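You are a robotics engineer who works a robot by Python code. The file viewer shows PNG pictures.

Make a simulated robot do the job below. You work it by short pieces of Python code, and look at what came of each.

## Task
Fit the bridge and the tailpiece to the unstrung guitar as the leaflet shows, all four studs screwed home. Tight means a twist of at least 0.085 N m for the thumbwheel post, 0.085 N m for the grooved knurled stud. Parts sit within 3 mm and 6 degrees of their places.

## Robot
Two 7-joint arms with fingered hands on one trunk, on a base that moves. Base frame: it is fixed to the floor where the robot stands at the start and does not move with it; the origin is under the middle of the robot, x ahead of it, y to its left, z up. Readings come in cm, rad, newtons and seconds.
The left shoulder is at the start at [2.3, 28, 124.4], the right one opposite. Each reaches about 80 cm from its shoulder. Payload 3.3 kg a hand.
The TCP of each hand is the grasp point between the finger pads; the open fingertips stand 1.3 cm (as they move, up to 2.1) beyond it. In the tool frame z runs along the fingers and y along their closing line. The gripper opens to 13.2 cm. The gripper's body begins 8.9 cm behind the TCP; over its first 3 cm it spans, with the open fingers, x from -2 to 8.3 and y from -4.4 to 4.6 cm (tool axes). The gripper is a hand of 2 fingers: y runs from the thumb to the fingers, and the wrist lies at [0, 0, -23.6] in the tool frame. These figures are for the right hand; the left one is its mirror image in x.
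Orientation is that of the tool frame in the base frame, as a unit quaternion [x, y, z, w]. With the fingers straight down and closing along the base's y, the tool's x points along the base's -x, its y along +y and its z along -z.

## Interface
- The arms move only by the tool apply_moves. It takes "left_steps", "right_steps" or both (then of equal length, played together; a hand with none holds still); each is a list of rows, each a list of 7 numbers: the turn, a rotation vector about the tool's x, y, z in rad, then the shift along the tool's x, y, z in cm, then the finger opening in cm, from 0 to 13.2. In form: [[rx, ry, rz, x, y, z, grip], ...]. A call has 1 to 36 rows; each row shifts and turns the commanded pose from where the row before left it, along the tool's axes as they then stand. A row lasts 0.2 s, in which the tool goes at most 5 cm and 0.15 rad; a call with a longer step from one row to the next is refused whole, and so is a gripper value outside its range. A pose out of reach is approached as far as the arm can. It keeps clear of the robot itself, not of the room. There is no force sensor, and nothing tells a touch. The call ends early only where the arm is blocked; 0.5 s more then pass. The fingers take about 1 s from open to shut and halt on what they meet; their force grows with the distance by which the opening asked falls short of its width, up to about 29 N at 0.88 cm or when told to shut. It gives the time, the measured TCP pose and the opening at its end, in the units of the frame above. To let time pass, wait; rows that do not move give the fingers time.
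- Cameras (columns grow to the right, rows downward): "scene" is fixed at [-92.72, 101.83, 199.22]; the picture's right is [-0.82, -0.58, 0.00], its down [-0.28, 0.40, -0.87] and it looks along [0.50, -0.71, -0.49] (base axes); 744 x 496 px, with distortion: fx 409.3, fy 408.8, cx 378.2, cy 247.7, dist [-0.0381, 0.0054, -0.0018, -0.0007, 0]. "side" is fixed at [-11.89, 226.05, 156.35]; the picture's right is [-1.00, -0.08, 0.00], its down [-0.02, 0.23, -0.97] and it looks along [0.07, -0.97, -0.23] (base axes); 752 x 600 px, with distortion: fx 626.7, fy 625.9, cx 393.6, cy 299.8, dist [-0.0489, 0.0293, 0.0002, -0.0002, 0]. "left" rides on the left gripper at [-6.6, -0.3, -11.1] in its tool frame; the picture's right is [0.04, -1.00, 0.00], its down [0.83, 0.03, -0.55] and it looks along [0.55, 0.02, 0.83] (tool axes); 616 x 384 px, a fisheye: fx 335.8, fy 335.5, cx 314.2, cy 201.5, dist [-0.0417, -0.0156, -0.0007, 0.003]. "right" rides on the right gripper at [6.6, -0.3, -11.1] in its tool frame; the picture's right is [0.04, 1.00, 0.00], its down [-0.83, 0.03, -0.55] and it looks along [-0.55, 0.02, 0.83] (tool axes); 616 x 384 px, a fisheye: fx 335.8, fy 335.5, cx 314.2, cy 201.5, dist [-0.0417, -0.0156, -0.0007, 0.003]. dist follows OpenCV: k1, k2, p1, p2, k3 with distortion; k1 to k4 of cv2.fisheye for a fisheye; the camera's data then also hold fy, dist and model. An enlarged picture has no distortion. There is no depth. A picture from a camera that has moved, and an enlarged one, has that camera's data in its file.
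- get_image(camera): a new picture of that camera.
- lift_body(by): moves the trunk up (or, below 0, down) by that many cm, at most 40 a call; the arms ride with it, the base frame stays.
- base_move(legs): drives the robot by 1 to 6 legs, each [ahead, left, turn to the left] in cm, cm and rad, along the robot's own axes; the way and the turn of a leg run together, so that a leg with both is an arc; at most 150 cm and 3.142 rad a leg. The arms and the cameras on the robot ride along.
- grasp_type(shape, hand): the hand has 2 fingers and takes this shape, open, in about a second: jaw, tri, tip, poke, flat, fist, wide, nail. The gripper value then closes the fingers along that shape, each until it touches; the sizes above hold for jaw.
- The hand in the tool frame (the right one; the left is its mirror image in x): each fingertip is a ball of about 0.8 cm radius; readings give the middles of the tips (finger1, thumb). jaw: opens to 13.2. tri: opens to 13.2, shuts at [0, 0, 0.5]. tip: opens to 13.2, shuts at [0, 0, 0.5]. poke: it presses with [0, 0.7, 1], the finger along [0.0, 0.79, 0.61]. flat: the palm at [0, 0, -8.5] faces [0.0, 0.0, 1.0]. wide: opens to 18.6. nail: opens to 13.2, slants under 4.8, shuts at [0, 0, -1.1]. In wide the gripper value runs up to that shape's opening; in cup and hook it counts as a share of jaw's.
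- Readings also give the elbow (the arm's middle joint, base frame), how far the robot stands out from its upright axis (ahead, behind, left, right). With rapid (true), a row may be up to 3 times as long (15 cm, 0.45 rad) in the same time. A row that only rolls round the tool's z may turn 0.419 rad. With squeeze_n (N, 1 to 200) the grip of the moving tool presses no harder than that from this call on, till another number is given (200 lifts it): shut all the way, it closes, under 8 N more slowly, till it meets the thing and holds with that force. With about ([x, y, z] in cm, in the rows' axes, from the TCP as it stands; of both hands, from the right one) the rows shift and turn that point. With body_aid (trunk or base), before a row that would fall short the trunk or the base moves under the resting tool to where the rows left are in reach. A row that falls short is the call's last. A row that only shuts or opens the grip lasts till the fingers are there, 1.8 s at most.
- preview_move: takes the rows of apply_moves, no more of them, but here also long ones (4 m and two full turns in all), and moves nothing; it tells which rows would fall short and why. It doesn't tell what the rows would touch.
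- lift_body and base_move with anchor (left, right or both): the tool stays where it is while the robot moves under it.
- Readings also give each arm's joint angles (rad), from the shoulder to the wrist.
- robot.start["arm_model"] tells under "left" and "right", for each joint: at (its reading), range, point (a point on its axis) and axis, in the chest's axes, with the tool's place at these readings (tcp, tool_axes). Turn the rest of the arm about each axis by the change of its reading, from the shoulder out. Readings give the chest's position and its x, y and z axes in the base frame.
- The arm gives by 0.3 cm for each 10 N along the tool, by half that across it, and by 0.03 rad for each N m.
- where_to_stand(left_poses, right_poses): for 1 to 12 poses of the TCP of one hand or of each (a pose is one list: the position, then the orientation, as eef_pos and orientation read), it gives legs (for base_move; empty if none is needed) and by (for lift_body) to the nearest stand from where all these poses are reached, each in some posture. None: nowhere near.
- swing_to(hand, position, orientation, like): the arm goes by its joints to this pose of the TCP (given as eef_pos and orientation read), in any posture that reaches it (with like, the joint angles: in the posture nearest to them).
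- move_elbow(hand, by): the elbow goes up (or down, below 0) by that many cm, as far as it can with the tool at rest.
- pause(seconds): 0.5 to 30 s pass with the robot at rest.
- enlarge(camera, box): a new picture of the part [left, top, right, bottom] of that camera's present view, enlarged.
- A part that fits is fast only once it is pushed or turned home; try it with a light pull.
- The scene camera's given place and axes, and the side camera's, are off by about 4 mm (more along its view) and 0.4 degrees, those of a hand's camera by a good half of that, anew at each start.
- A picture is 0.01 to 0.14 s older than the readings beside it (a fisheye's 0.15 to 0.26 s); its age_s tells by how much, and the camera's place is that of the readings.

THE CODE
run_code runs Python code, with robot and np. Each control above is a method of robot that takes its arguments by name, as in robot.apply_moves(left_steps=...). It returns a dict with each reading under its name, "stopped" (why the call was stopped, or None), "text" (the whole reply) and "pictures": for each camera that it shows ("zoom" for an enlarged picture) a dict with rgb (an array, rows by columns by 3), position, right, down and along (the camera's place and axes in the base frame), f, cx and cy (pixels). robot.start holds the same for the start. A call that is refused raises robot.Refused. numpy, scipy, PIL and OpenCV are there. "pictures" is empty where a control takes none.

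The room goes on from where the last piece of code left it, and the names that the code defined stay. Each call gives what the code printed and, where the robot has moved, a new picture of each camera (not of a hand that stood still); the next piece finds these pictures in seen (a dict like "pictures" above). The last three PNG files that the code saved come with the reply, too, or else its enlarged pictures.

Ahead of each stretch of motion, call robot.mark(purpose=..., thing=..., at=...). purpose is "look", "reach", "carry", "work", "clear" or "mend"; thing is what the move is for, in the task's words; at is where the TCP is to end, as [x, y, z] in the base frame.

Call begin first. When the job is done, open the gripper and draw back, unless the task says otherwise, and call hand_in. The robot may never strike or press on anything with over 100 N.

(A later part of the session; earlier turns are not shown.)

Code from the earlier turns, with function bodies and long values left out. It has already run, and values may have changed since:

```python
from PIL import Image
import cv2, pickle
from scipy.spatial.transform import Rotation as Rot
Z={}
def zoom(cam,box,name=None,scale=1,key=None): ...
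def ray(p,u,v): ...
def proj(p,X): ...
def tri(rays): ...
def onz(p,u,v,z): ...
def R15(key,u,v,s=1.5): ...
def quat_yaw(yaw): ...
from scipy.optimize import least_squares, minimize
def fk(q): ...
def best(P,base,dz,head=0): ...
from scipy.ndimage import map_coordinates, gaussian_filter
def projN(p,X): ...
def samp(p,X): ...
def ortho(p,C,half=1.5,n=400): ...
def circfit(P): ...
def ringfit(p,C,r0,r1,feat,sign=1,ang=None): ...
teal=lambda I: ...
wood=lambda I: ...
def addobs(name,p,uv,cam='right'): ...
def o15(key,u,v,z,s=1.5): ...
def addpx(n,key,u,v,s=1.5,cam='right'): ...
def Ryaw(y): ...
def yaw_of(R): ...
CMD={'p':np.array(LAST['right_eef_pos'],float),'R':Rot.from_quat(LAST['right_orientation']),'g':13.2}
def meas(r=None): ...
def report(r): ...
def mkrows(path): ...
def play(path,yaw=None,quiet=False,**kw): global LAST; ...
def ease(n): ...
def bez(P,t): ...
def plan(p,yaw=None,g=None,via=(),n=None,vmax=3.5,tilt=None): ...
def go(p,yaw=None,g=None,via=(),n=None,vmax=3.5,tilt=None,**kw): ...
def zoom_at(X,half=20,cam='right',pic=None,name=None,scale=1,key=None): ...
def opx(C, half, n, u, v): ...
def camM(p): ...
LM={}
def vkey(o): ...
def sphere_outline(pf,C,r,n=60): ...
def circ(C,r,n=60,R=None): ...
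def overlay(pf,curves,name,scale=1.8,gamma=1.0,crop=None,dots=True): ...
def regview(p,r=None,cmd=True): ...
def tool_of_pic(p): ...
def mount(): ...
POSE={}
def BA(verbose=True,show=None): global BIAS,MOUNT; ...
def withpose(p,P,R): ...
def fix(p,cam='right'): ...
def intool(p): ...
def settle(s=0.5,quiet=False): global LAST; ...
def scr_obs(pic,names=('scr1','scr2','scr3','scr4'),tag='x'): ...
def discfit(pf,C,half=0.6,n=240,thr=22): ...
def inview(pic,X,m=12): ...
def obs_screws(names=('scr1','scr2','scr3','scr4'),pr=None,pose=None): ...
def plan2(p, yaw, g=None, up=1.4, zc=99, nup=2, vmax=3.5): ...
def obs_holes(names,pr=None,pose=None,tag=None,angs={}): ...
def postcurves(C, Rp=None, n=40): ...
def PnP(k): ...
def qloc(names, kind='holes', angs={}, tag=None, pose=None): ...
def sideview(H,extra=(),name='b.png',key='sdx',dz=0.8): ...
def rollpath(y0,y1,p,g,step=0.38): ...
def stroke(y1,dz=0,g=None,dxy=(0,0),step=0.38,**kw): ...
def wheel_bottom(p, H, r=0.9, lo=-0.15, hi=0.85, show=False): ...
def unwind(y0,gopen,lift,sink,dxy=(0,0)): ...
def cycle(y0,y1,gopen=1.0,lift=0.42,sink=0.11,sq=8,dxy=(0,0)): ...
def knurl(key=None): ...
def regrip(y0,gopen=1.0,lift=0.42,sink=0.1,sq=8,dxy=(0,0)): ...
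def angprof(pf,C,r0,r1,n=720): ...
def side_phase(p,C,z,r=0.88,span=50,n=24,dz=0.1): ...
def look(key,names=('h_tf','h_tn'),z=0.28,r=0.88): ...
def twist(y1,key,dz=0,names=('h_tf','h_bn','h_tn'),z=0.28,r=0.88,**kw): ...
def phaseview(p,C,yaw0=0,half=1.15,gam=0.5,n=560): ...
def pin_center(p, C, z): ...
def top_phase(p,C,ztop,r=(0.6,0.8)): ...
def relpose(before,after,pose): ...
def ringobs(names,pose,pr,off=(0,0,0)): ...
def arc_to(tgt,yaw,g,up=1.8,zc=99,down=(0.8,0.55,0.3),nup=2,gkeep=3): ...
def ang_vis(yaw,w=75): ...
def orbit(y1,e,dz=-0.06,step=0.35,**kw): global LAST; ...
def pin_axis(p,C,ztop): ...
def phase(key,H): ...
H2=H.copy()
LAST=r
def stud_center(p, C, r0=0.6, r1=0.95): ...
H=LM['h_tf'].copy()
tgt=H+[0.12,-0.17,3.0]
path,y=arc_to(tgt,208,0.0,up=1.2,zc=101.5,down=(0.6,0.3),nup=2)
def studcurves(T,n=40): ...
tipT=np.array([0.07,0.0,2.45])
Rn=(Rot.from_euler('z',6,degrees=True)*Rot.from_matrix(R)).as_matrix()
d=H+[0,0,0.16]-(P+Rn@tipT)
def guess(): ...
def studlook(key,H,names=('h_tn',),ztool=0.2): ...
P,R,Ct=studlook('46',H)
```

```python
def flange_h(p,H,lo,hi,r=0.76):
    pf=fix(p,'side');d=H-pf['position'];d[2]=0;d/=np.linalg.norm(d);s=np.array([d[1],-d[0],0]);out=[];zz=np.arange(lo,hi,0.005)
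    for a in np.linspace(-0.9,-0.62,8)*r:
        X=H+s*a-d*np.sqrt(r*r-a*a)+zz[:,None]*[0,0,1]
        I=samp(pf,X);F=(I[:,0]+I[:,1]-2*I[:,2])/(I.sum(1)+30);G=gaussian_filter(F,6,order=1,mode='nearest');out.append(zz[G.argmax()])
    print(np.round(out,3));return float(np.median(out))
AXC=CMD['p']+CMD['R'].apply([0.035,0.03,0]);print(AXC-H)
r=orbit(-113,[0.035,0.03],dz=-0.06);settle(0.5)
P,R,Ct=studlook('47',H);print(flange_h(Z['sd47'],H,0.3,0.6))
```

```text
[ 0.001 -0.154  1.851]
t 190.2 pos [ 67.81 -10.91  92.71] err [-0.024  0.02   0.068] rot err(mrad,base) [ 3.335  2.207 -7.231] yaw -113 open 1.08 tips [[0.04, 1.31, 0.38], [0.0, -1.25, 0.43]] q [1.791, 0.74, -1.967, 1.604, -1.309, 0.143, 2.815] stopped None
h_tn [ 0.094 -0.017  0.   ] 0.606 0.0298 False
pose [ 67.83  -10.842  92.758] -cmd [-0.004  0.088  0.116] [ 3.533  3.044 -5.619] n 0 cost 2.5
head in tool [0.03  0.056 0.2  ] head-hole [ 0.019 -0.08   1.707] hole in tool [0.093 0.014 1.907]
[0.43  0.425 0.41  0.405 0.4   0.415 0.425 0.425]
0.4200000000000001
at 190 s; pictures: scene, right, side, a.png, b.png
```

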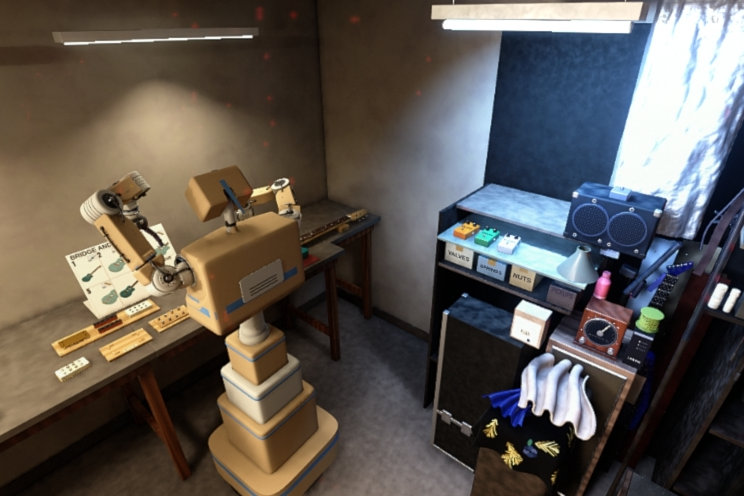

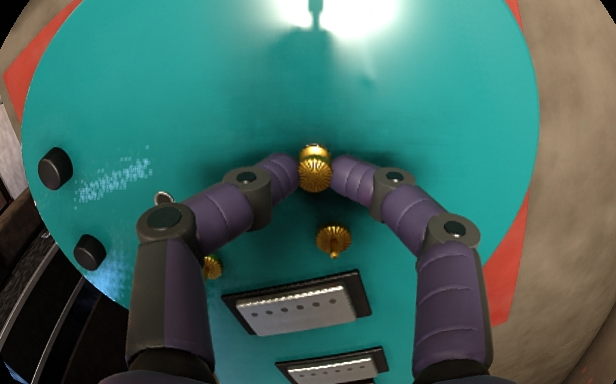

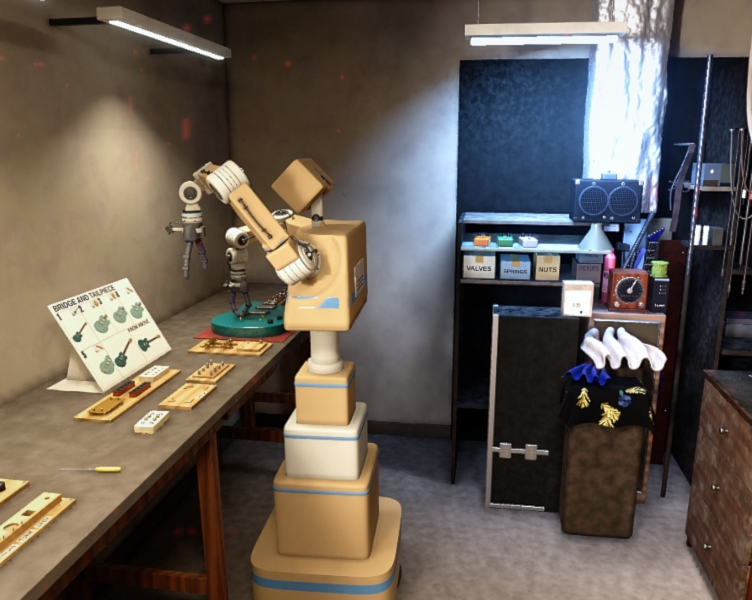

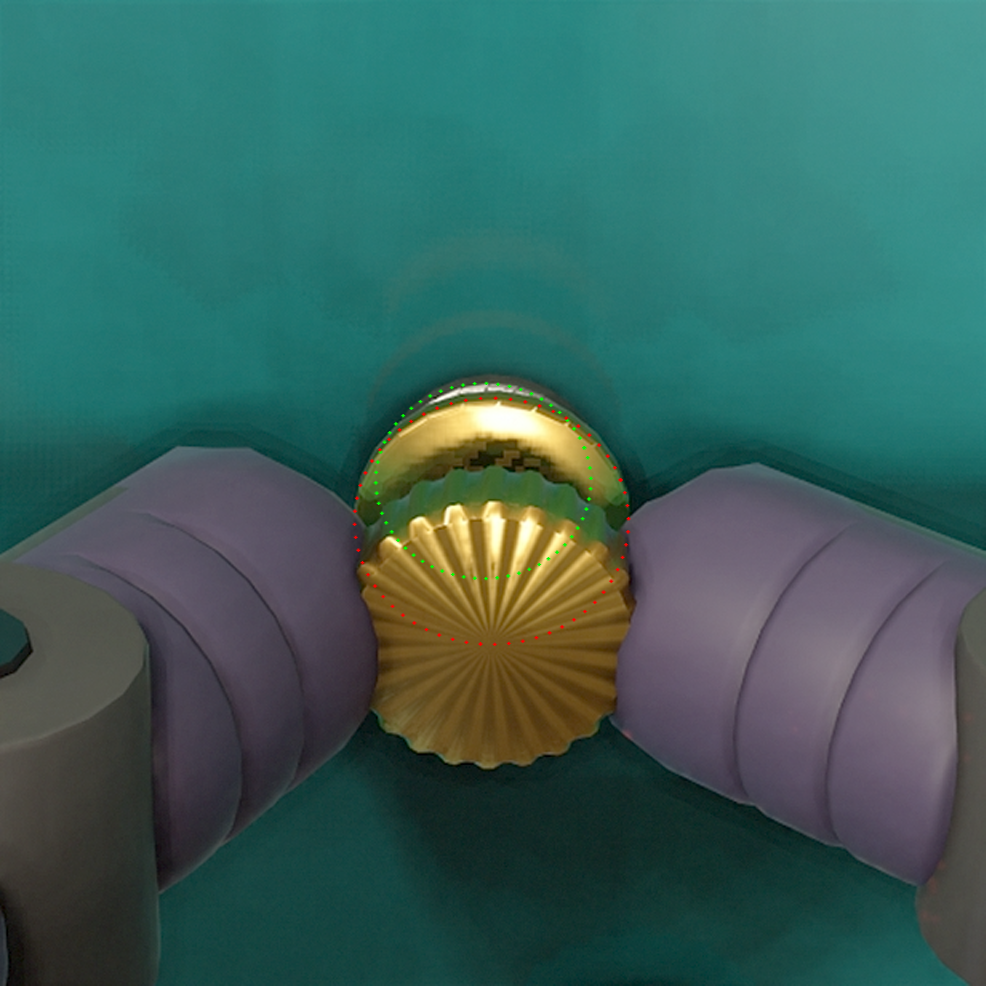

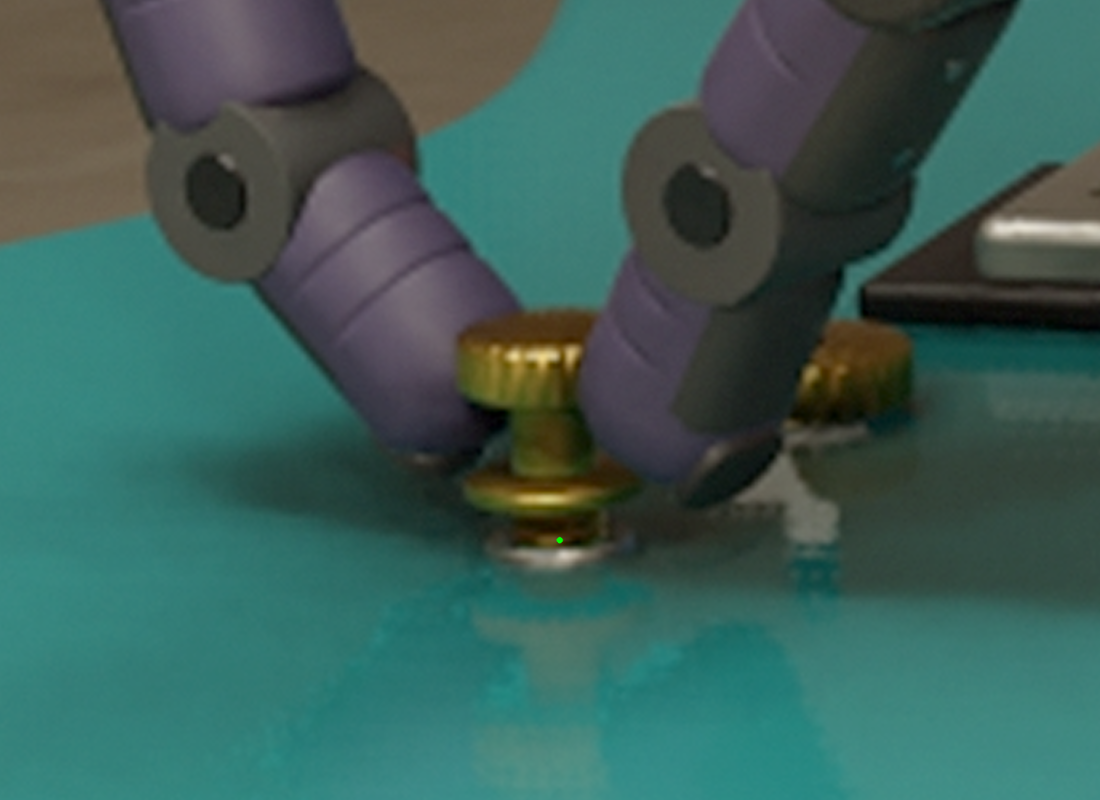

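```python
def jcycle(y0,y1,gopen=2.4,sink=0.05,dz=-0.05,sq=10,dxy=(0,0),turn=True):
    p=CMD['p'].copy();R=CMD['R'];y=CMD['yaw'];q=p+[dxy[0],dxy[1],-sink]
    path=[(p,R,gopen),(q,Ryaw(y+6),gopen)]+rollpath(y+6,y0,q,gopen,0.415)+[(q,Ryaw(y0),0.0)]
    r=play(path,y0,quiet=True,squeeze_n=sq);print('regrip',r['right_opening'],r['right_fingertips'],r['right_joint angles'][6],r['stopped'])
    if r['stopped'] or not turn: return r
    return stroke(y1,dz=dz,step=0.4)
hprev=0.42;ims=[]
for i in range(3):
    r=jcycle(215,-113,dxy=(AXC-CMD['p'])[:2] if i==0 else (0,0));settle(0.5)
    ims.append(sideview(H,key='sd48_%d'%i,name=None,dz=1.2)[250:650,300:800]);h=flange_h(Z['sd48_%d'%i],H,hprev-0.22,hprev+0.06);print(h)
    if r['stopped'] or hprev-h<0.05: break
    hprev=h
P,R,Ct=studlook('48',H)
Image.fromarray(np.hstack(ims)).save('b.png')
```

```text
regrip 1.06 [[0.05, 1.16, 0.52], [0.0, -1.25, 0.43]] -2.826 None
t 200.6 pos [ 67.82 -10.9   92.71] err [-0.055  0.009  0.168] rot err(mrad,base) [-1.103  1.667 -9.999] yaw -113 open 1.12 tips [[-0.03, 1.41, 0.46], [-0.04, -1.39, 0.42]] q [1.822, 0.738, -1.998, 1.62, -1.293, 0.157, 2.831] stopped None
[0.315 0.325 0.325 0.305 0.3   0.305 0.305 0.31 ]
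0.30750000000000005
regrip 1.01 [[0.0, 1.23, 0.54], [-0.06, -1.47, 0.55]] -2.824 None
t 210.8 pos [ 67.8  -10.93  92.53] err [-0.075 -0.021  0.088] rot err(mrad,base) [-2.773  0.564 -8.903] yaw -113 open 1.0 tips [[0.07, 1.26, 0.56], [0.01, -1.3, 0.4]] q [1.805, 0.733, -1.993, 1.614, -1.292, 0.145, 2.836] stopped None
[0.213 0.188 0.178 0.203 0.213 0.218 0.223 0.218]
0.21250000000000016
regrip 1.14 [[0.07, 1.26, 0.56], [-0.04, -1.3, 0.53]] -2.819 None
t 220.8 pos [ 67.82 -10.72  92.38] err [-0.055  0.189  0.038] rot err(mrad,base) [ 0.564  2.771 -7.231] yaw -113 open 1.25 tips [[-0.02, 1.39, 0.39], [0.04, -1.27, 0.41]] q [1.801, 0.735, -1.984, 1.604, -1.297, 0.15, 2.82] stopped None
[0.088 0.098 0.113 0.128 0.128 0.123 0.128 0.128]
0.12500000000000017
h_tn [ 0.118 -0.052  0.   ] 0.7 0.0279 False
pose [ 67.819 -10.719  92.426] -cmd [-0.057  0.19   0.083] [ 1.454  4.579 -7.285] n 0 cost 1.4
head in tool [0.015 0.103 0.2  ] head-hole [0.045 0.01  1.375] hole in tool [-0.011  0.073  1.574]
at 221 s; pictures: scene, right, side, a.png, b.png
```

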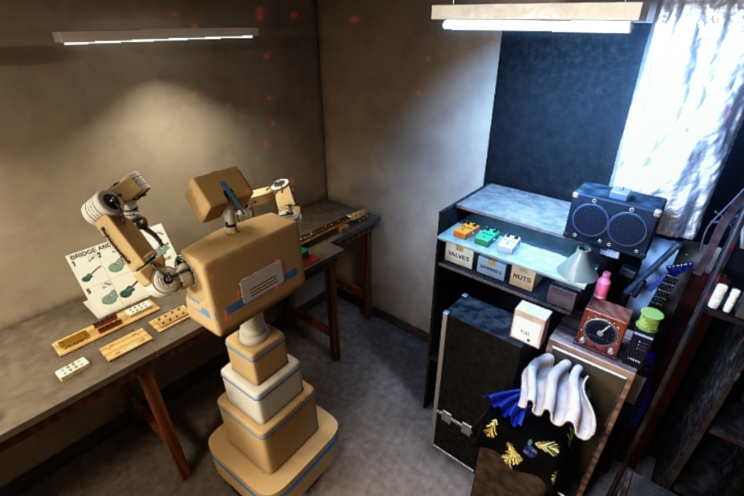

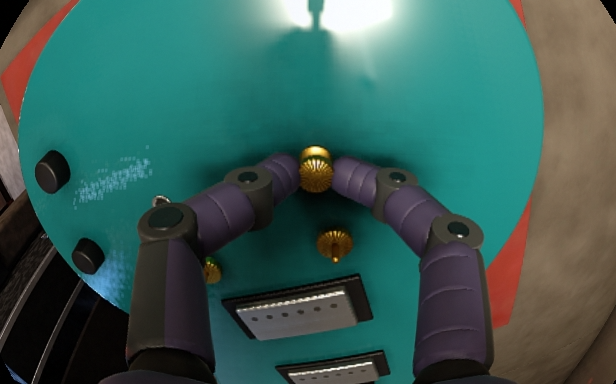

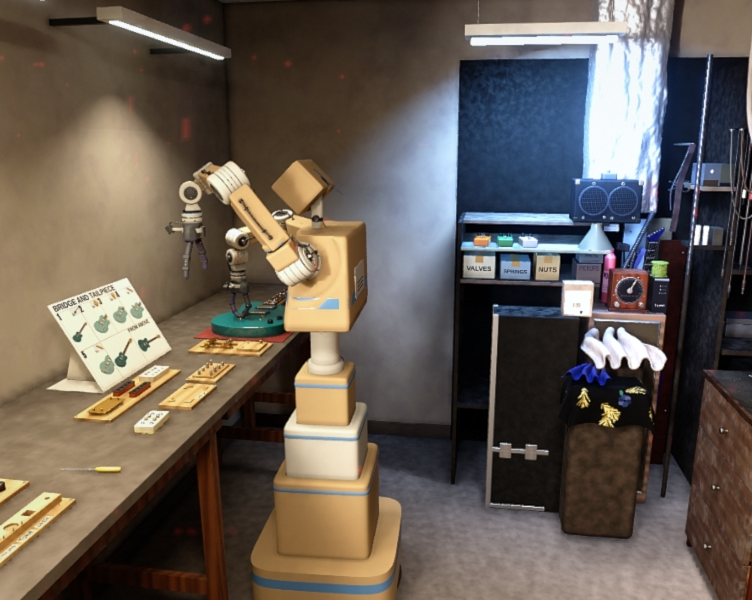

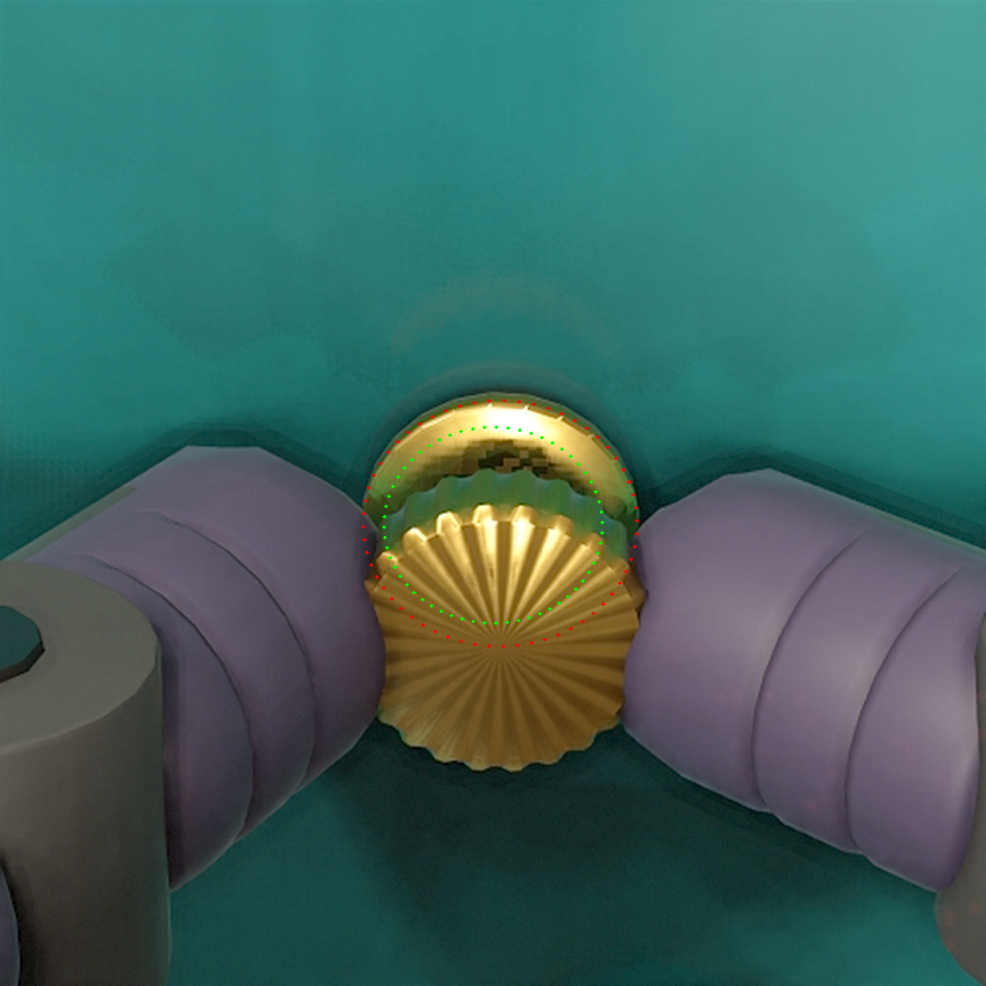

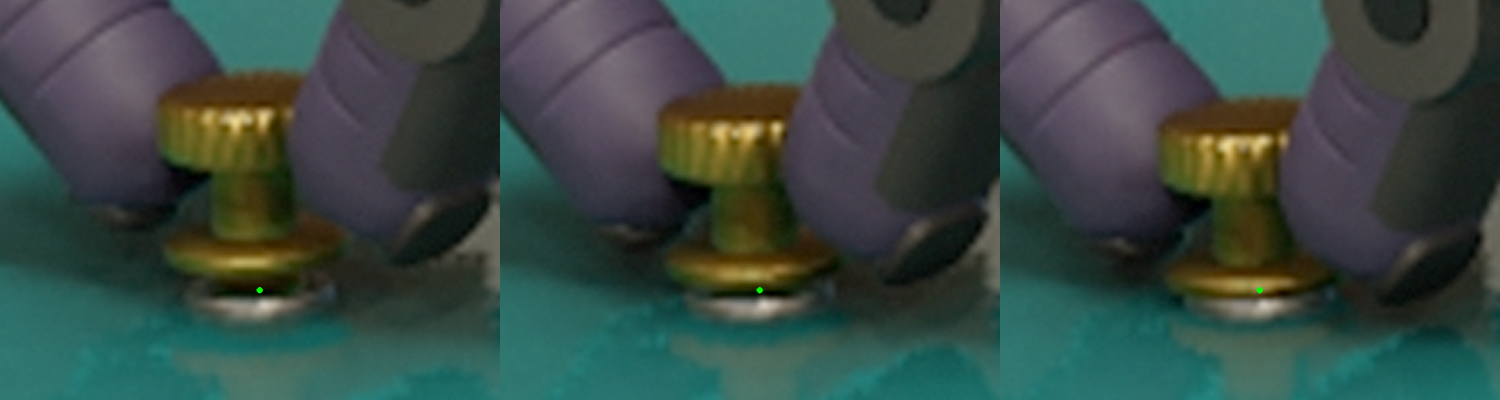

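```python
def stud_phase(key,H,zt):
    # pose from the readings; centre from the fan; teeth from the far rim's outline
    p=Z[key];pf=fix(p);P,R=POSE.get(vkey((None,'right',p)),None) or tool_of_pic(p)
    C=stud_center(p,P+R@[0,0.05,zt]);d=pf['position']-C;a0=np.arctan2(d[1],d[0])+np.pi
    th=a0+np.radians(np.linspace(-42,42,300));rr=np.linspace(0.68,0.80,30)
    X=np.stack([C[0]+np.cos(th)[:,None]*rr,C[1]+np.sin(th)[:,None]*rr,np.full((300,30),C[2]-0.03)],-1)
    I=samp(pf,X);F=((I[...,0]-I[...,2])/(I.sum(2)+15)).mean(1);F=(F-gaussian_filter(F,30))*np.hanning(300)
    c=(F*np.exp(24j*th)).sum()/75
    ph=float(np.degrees(np.angle(c))/24);yawp=yaw_of(Rot.from_matrix(R));dy=(yawp-CMD['yaw']+180)%360-180
    return round(ph%15,1),round(float(abs(c)),3),R.T@(C-P),round(np.radians(dy)*1000,1)
def sstep(y1,key,dz=0,**kw):
    p=CMD['p'].copy();y0=CMD['yaw'];n=max(1,int(np.ceil(abs(y1-y0)/7.5)))
    play([(p+[0,0,dz*(i+1)/n],Ryaw(y0+(y1-y0)*(i+1)/n),CMD['g']) for i in range(n)],y1,quiet=True,**kw);settle(0.5)
    zoom('right',[270,125,360,205],key=key);return stud_phase(key,H,0.2)
print(stud_phase('r48',H,0.2))
jcycle(215,0,sink=0.0,turn=False);settle(0.5,True);zoom('right',[270,125,360,205],key='r49a');print('start',stud_phase('r49a',H,0.2))
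stroke(215-247,dz=-0.05,step=0.4);settle(0.5);zoom('right',[270,125,360,205],key='r49b');print('after 247',stud_phase('r49b',H,0.2))
ph=sstep(CMD['yaw']-11,'r49c');print('after 11 more',ph)
sideview(H,key='sd49',dz=1.2);print(flange_h(Z['sd49'],H,-0.1,0.2))
Image.fromarray((255*(np.hstack([Z[k]['rgb'][:,80:540] for k in ['r49a','r49b','r49c']])/255)**0.6).astype(np.uint8)).save('a.png')
```

```text
(0.2, 0.067, array([0.015, 0.103, 0.2  ]), np.float64(-7.3))
regrip 1.0 [[0.0, 1.31, 0.42], [0.03, -1.26, 0.48]] -2.82 None
start (14.4, 0.033, array([-0.029,  0.029,  0.2  ]), np.float64(-7.9))
t 230.7 pos [ 67.67 -10.8   92.51] err [-0.205  0.109  0.218] rot err(mrad,base) [ 0.282  8.238 -4.685] yaw -32 open 0.89 tips [[0.02, 1.27, 0.58], [0.0, -1.25, 0.37]] q [1.829, 0.721, -2.044, 1.609, -1.255, 0.173, 1.421] stopped None
after 247 (2.4, 0.002, array([0.643, 0.217, 0.204]), np.float64(-6.1))
t 232.0 pos [ 67.87 -10.84  92.34] err [-0.005  0.069  0.048] rot err(mrad,base) [-0.395  4.454 -3.095] yaw -43 open 0.89 tips [[0.02, 1.27, 0.58], [-0.02, -1.17, 0.37]] q [1.808, 0.728, -2.011, 1.604, -1.278, 0.157, 1.6] stopped None
after 11 more (13.9, 0.0, array([0.35 , 0.221, 0.2  ]), np.float64(-3.6))
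[0.05  0.08  0.09  0.1   0.095 0.085 0.09  0.1  ]
0.09000000000000016
at 232 s; pictures: scene, right, side, b.png, a.png
```

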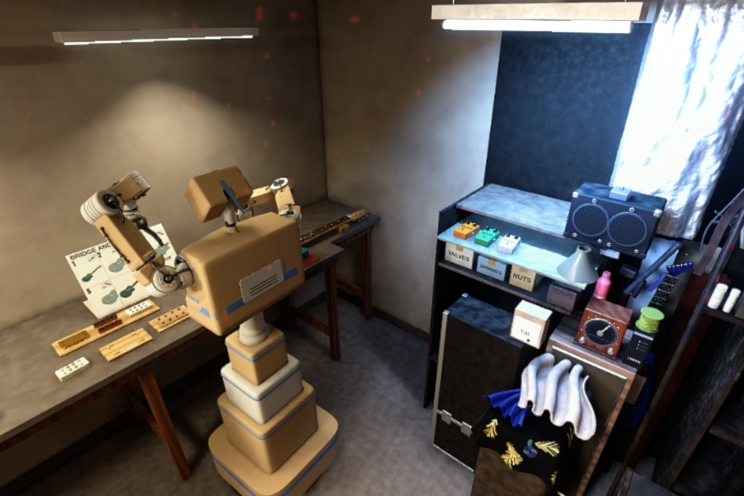

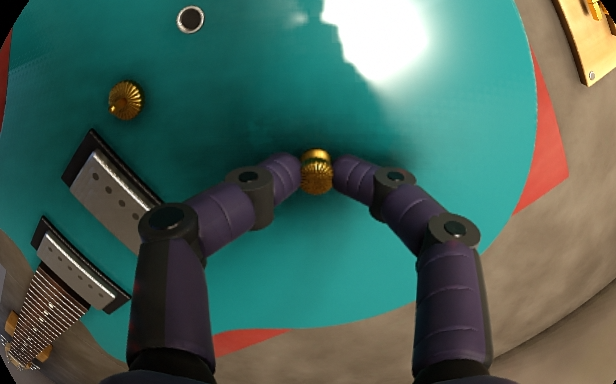

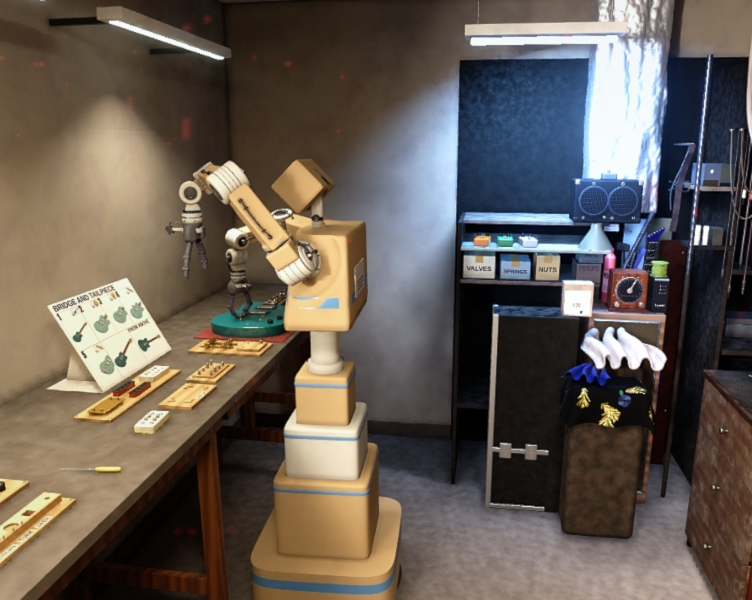

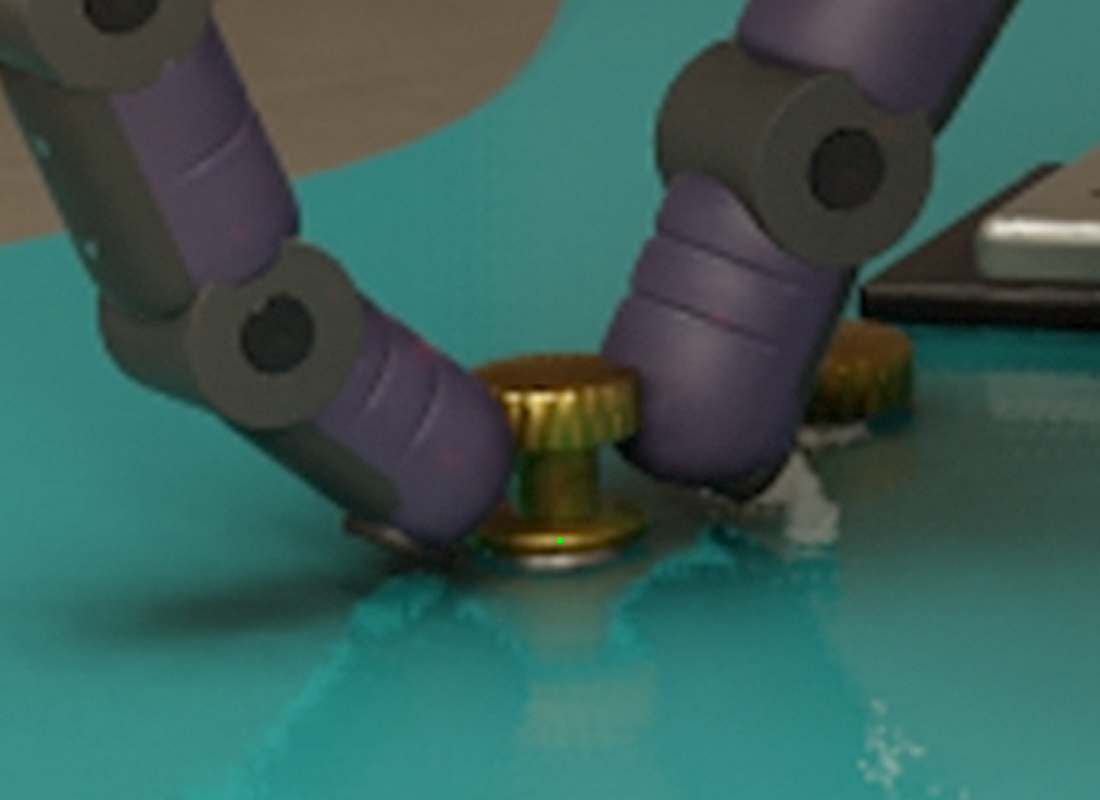

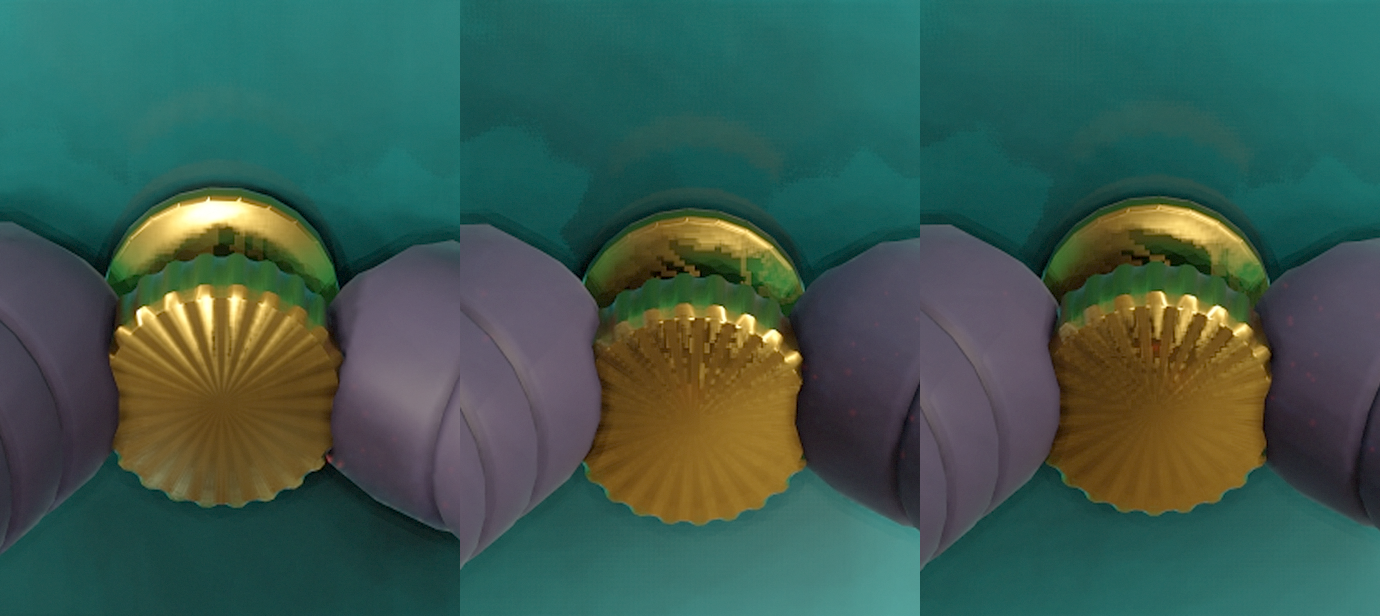

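```python
goldf=lambda I:(I[...,0]-I[...,2])/(I.sum(-1)+15)
def edge_arc(pf,C,a0,span,r0,r1,n=160):
    th=a0+np.radians(np.linspace(-span,span,n));rr=np.arange(r0,r1,0.004)
    X=np.stack([C[0]+np.cos(th)[:,None]*rr,C[1]+np.sin(th)[:,None]*rr,np.full((n,len(rr)),C[2])],-1)
    G=-gaussian_filter(goldf(samp(pf,X)),(0.6,3),order=(0,1),mode='nearest');return X[np.arange(n),G.argmax(1),:2]
def stud_phase(key,H=None,zt=0.2):
    p=Z[key];pf=fix(p);P,R=POSE.get(vkey((None,'right',p)),None) or tool_of_pic(p)
    C=P+R@[0,0.05,zt+0.04];d=pf['position']-C;a0=np.arctan2(d[1],d[0]);F=C-[0,0,1.28]
    for it in range(3):
        Q=edge_arc(pf,F,a0,62,0.5,1.05);s=least_squares(lambda c:np.linalg.norm(Q-c,axis=1)-0.76,F[:2],loss='soft_l1',f_scale=0.01);F[:2]=s.x
    C[:2]=F[:2]
    for it in range(2):
        Q=edge_arc(pf,C,a0+np.pi,42,0.55,0.95);u=np.array([np.cos(a0),np.sin(a0)])
        s=least_squares(lambda t:np.linalg.norm(Q-C[:2]-t*u,axis=1)-0.73,[0.],loss='soft_l1',f_scale=0.03);C[:2]+=s.x[0]*u
    v=Q-C[:2];th=np.arctan2(v[:,1],v[:,0]);r=np.linalg.norm(v,axis=1);r=(r-gaussian_filter(r,16))*np.hanning(len(r))
    c=(r*np.exp(24j*th)).sum()/40
    return round(float(np.degrees(np.angle(c))/24%15),1),round(float(abs(c)),3),R.T@(C-P)
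for k in ['r48','r49a','r49b','r49c']: print(k,stud_phase(k))
```

```text
r48 (0.9, 0.023, array([-0.019,  0.096,  0.24 ]))
r49a (14.9, 0.019, array([-0.062,  0.026,  0.24 ]))
r49b (2.2, 0.017, array([-0.174,  0.12 ,  0.238]))
r49c (2.1, 0.018, array([-0.103,  0.138,  0.239]))
at 232 s; pictures: none, as the robot has not moved
```

```python
prev=2.1;ims=[];tot=0
for i in range(5):
    ph=sstep(CMD['yaw']-11,'r50_%d'%i,squeeze_n=29);d=(prev-ph[0]+1.5)%15-1.5;prev=ph[0];tot+=d
    print('PHASE',ph,'turned',round(d,1),'total',round(tot,1));ims.append(Z['r50_%d'%i]['rgb'][140:560,130:490])
    if d<1.5: break
Image.fromarray((255*(np.hstack(ims)/255)**0.6).astype(np.uint8)).save('a.png')
sideview(H,key='sd50',dz=1.2);print(flange_h(Z['sd50'],H,-0.1,0.2))
```

```text
t 233.3 pos [ 67.87 -10.87  92.3 ] err [-0.005  0.039  0.008] rot err(mrad,base) [ 1.816  3.564 -4.495] yaw -54 open 0.96 tips [[-0.03, 1.34, 0.51], [0.03, -1.13, 0.42]] q [1.854, 0.721, -2.073, 1.62, -1.237, 0.185, 1.812] stopped None
PHASE (10.0, 0.019, array([-0.081,  0.159,  0.24 ])) turned 7.1 total 7.1
t 234.6 pos [ 67.87 -10.75  92.38] err [-0.005  0.159  0.088] rot err(mrad,base) [ 1.074  1.686 -6.049] yaw -65 open 0.96 tips [[-0.03, 1.34, 0.51], [0.03, -1.13, 0.42]] q [1.836, 0.731, -2.037, 1.625, -1.26, 0.168, 2.0] stopped None
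PHASE (11.3, 0.019, array([-0.193,  0.159,  0.239])) turned -1.3 total 5.8
[0.095 0.08  0.095 0.095 0.09  0.075 0.07  0.06 ]
0.08500000000000016
at 235 s; pictures: scene, right, side, a.png, b.png
```

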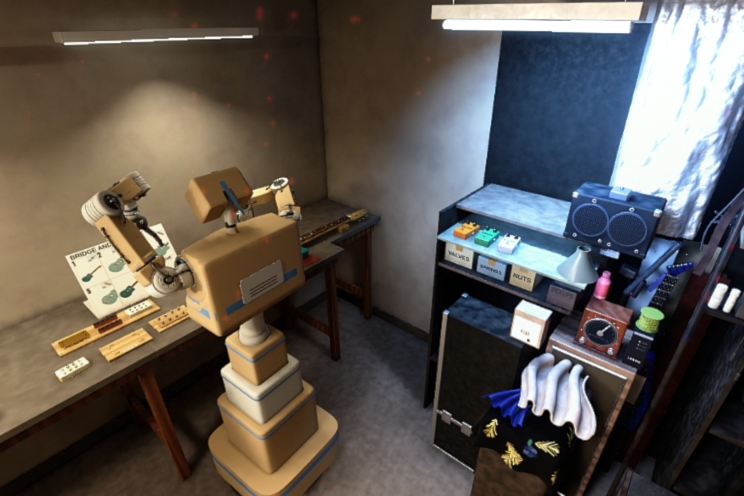

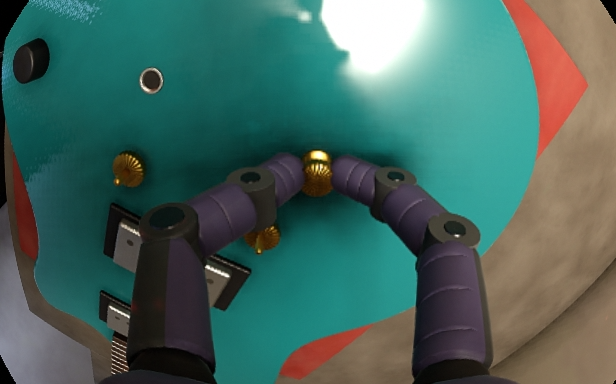

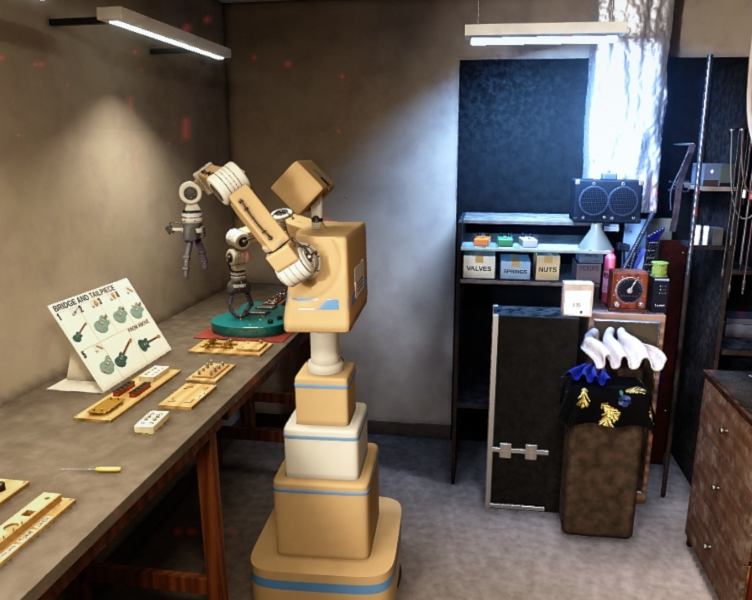

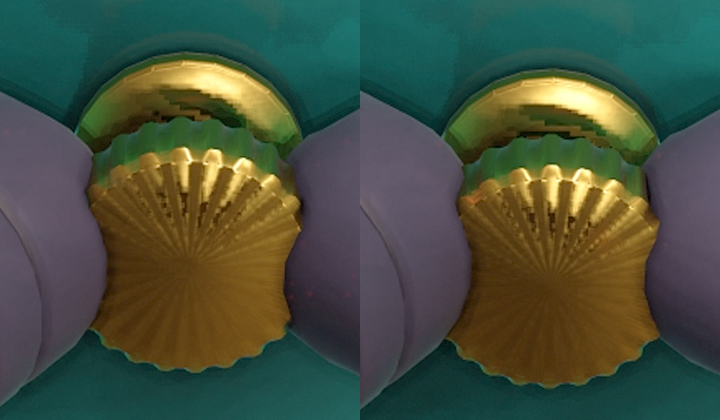

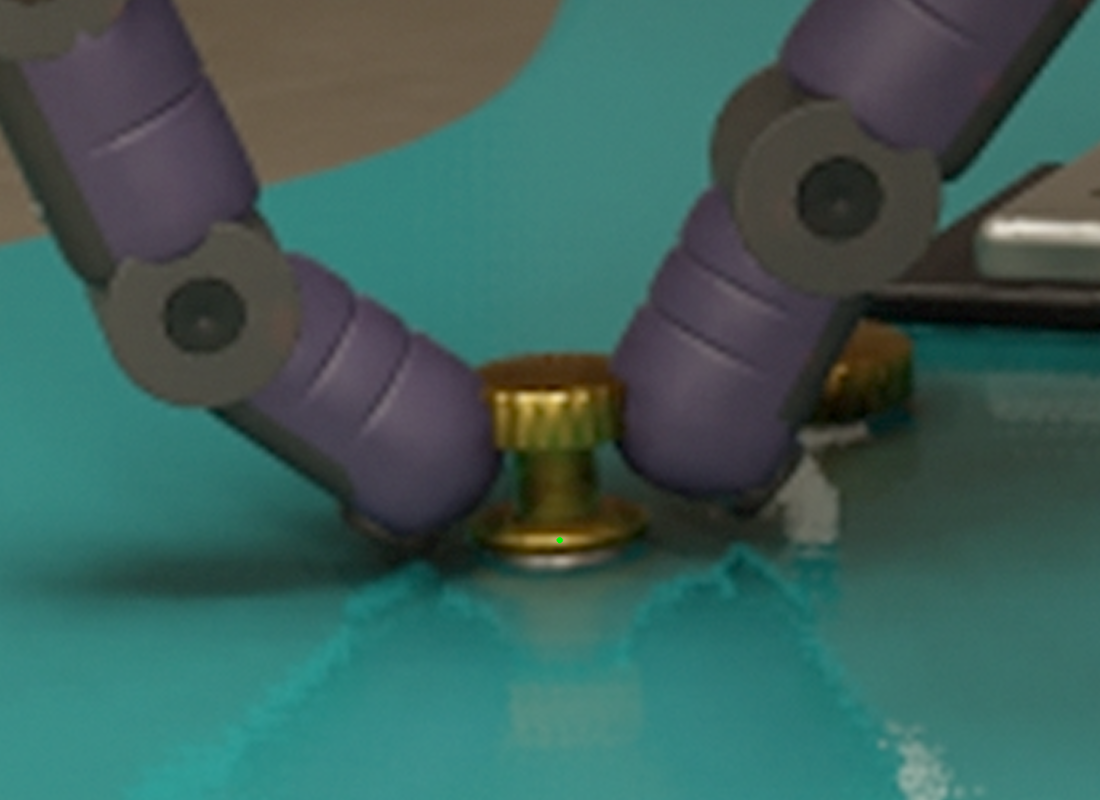

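```python
def patches(pts,pose,pr):
    out={}
    for n,(X,half) in pts.items():
        if not inview(withpose(pr,*pose),X,8): print('not in view',n);continue
        p=zoom_at(X,30,pic=withpose(pr,*pose));out[n]=withpose(p,*pose)
    return out
def track(pts,A,B,off=(0,0)):
    bef={};aft={};ims=[]
    for n,(X,half) in pts.items():
        if n not in A or n not in B: continue
        N=200;f=lambda pf,C,h,N: np.log(ortho(pf,C,h,N).astype(np.float32).sum(2)+30)
        a=f(A[n],X,half,N);s=2*half/(N-1);m=int(0.45/s);b=f(B[n],X,half+m*s,N+2*m)
        hp=lambda I: gaussian_filter(I,1.5)-gaussian_filter(I,10)
        S=cv2.matchTemplate(hp(b),hp(a),cv2.TM_CCOEFF_NORMED);v,u=np.unravel_index(S.argmax(),S.shape)
        if not(0<v<S.shape[0]-1 and 0<u<S.shape[1]-1): continue
        du=0.5*(S[v,u-1]-S[v,u+1])/(S[v,u-1]-2*S[v,u]+S[v,u+1]);dv=0.5*(S[v-1,u]-S[v+1,u])/(S[v-1,u]-2*S[v,u]+S[v+1,u])
        d=np.array([-(v+dv-m)*s,-(u+du-m)*s,0]);print(n,d,round(float(S.max()),2));ims.append(ortho(A[n],X,half,N))
        if S.max()>0.6: bef[n]=np.array(X,float);aft[n]=X+d
    Image.fromarray(np.hstack(ims)).save('c.png')
    return bef,aft
pr=robot.get_image(camera='right')['pictures']['right'];P,R=qloc(['h_tn']);pose=(P,R);pf=withpose(pr,*pose)
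PTS={'h_tn':(LM['h_tn'],0.8),'post2':(H2+[0,0,0.55],1.0),'knob':(onz(pf,27,60,92.4),1.3),'pk':(onz(pf,241,272,91.15),0.6),'mat':(onz(pf,585,85,86.1),1.2),'pk2':(onz(pf,111,215,91.2),0.7),'pk3':(onz(pf,110,300,91.3),0.8)}
A=patches(PTS,pose,pr)
robot.mark(purpose="clear",thing="grooved knurled stud",at=[67.9,-10.8,96])
play([(CMD['p'],CMD['R'],2.5)],quiet=True);settle(0.5)
pr2=robot.get_image(camera='right')['pictures']['right'];B_=patches(PTS,pose,pr2)
bef,aft=track(PTS,A,B_);relpose(bef,aft,pose)
zoom('right',[270,125,360,205],'a.png',1.5,key='r51');print(stud_phase('r51'))
```

```text
h_tn [ 0.163 -0.028  0.   ] 0.622 0.012 True
pose [ 67.708 -10.695  92.433] -cmd [-0.168  0.214  0.14 ] [ 1.898  3.004 -2.88 ] n 1 cost 6.3
t 236.1 pos [ 67.74 -10.92  92.33] err [-0.135 -0.011  0.038] rot err(mrad,base) [-0.612  2.761 -6.049] yaw -65 open 2.67 tips [[0.06, 2.12, 0.54], [0.06, -1.99, 0.42]] q [1.838, 0.731, -2.039, 1.623, -1.264, 0.169, 1.998] stopped None
h_tn [0.06  0.191 0.   ] 0.99
post2 [0.07  0.208 0.   ] 0.97
knob [0.082 0.17  0.   ] 0.93
pk [0.047 0.234 0.   ] 0.94
mat [0.034 0.216 0.   ] 0.95
pk2 [0.081 0.227 0.   ] 0.9
pk3 [0.094 0.28  0.   ] 0.88
shift [-0.046 -0.181  0.031] rot mrad [-2.108  0.365 -1.376] sd [0.256 0.319 0.141] cost 6.4 ['h_tn', 'post2', 'knob', 'pk', 'mat', 'pk2', 'pk3']
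(10.6, 0.02, array([-0.024,  0.291,  0.239]))
at 236 s; pictures: scene, right, side, c.png, a.png
```

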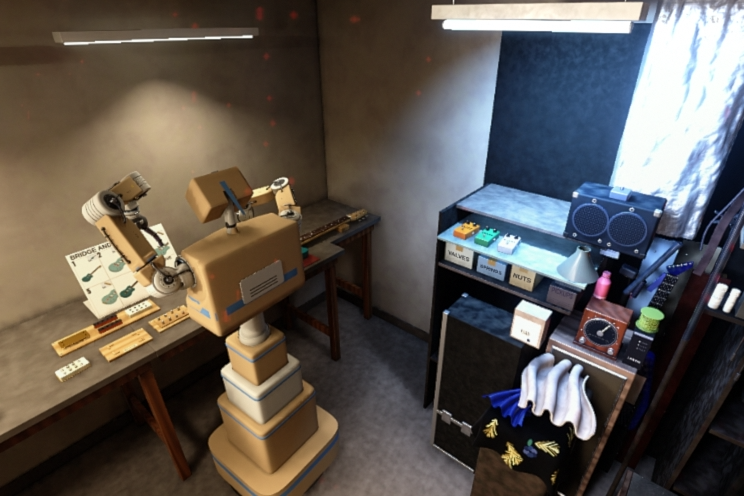

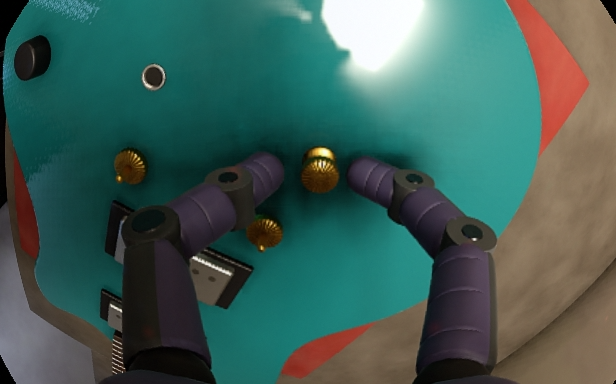

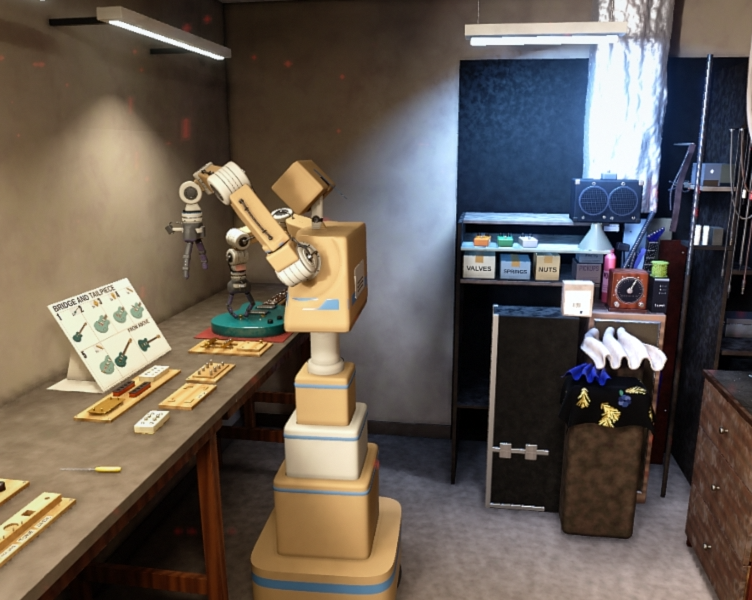

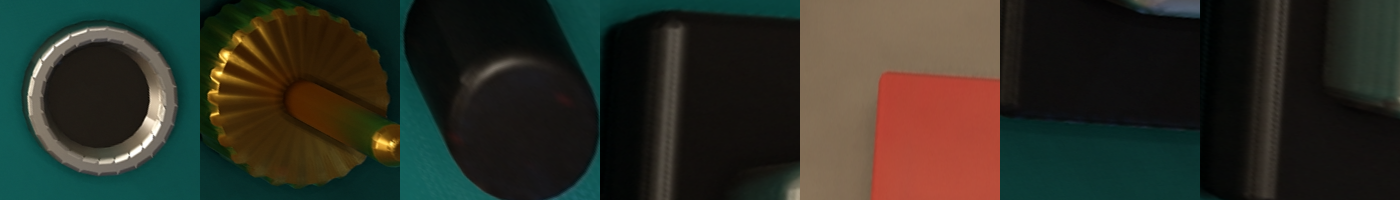

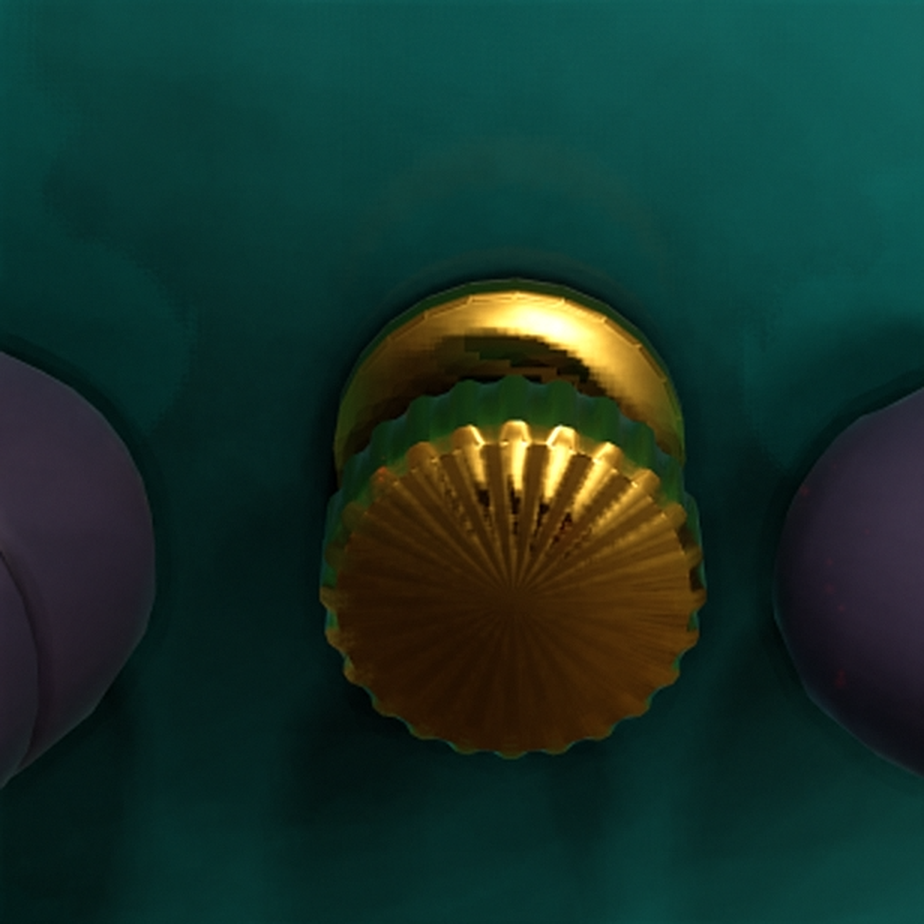

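```python
robot.mark(purpose="work",thing="grooved knurled stud",at=[67.87,-10.76,92.4])
c=CMD['p']+CMD['R'].apply([-0.02,0.24,-0.04]);Rr=CMD['R']
play([(c,Rr,2.5),(c,Rr,0.0)],quiet=True,squeeze_n=200);settle(0.6)
zoom('right',[270,125,360,205],key='r52');ph=stud_phase('r52');print(ph)
prev=ph[0];ims=[Z['r52']['rgb'][140:560,130:490]];tot=0
for i in range(3):
    ph=sstep(CMD['yaw']-11,'r52_%d'%i);d=(prev-ph[0]+1.5)%15-1.5;prev=ph[0];tot+=d
    print('PHASE',ph,'turned',round(d,1),'total',round(tot,1));ims.append(Z['r52_%d'%i]['rgb'][140:560,130:490])
    if d<1.5: break
Image.fromarray((255*(np.hstack(ims)/255)**0.6).astype(np.uint8)).save('a.png')
sideview(H,key='sd52',dz=1.2);
```

```text
t 238.2 pos [ 68.09 -10.78  92.38] err [-0.011  0.046  0.048] rot err(mrad,base) [-0.612  2.761 -6.049] yaw -65 open 1.32 tips [[0.01, 1.0, 0.46], [-0.04, -1.37, 0.27]] q [1.834, 0.721, -2.039, 1.606, -1.262, 0.173, 1.993] stopped None
(10.5, 0.021, array([-0.005, -0.102,  0.241]))
t 239.4 pos [ 68.02 -10.91  92.36] err [-0.081 -0.084  0.028] rot err(mrad,base) [ 1.231  1.576 -6.162] yaw -76 open 1.27 tips [[0.01, 1.0, 0.46], [-0.04, -1.37, 0.27]] q [1.815, 0.728, -2.004, 1.6, -1.288, 0.161, 2.178] stopped None
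PHASE (11.4, 0.02, array([ 0.109, -0.127,  0.24 ])) turned -0.9 total -0.9
at 239 s; pictures: scene, right, side, a.png, b.png
```

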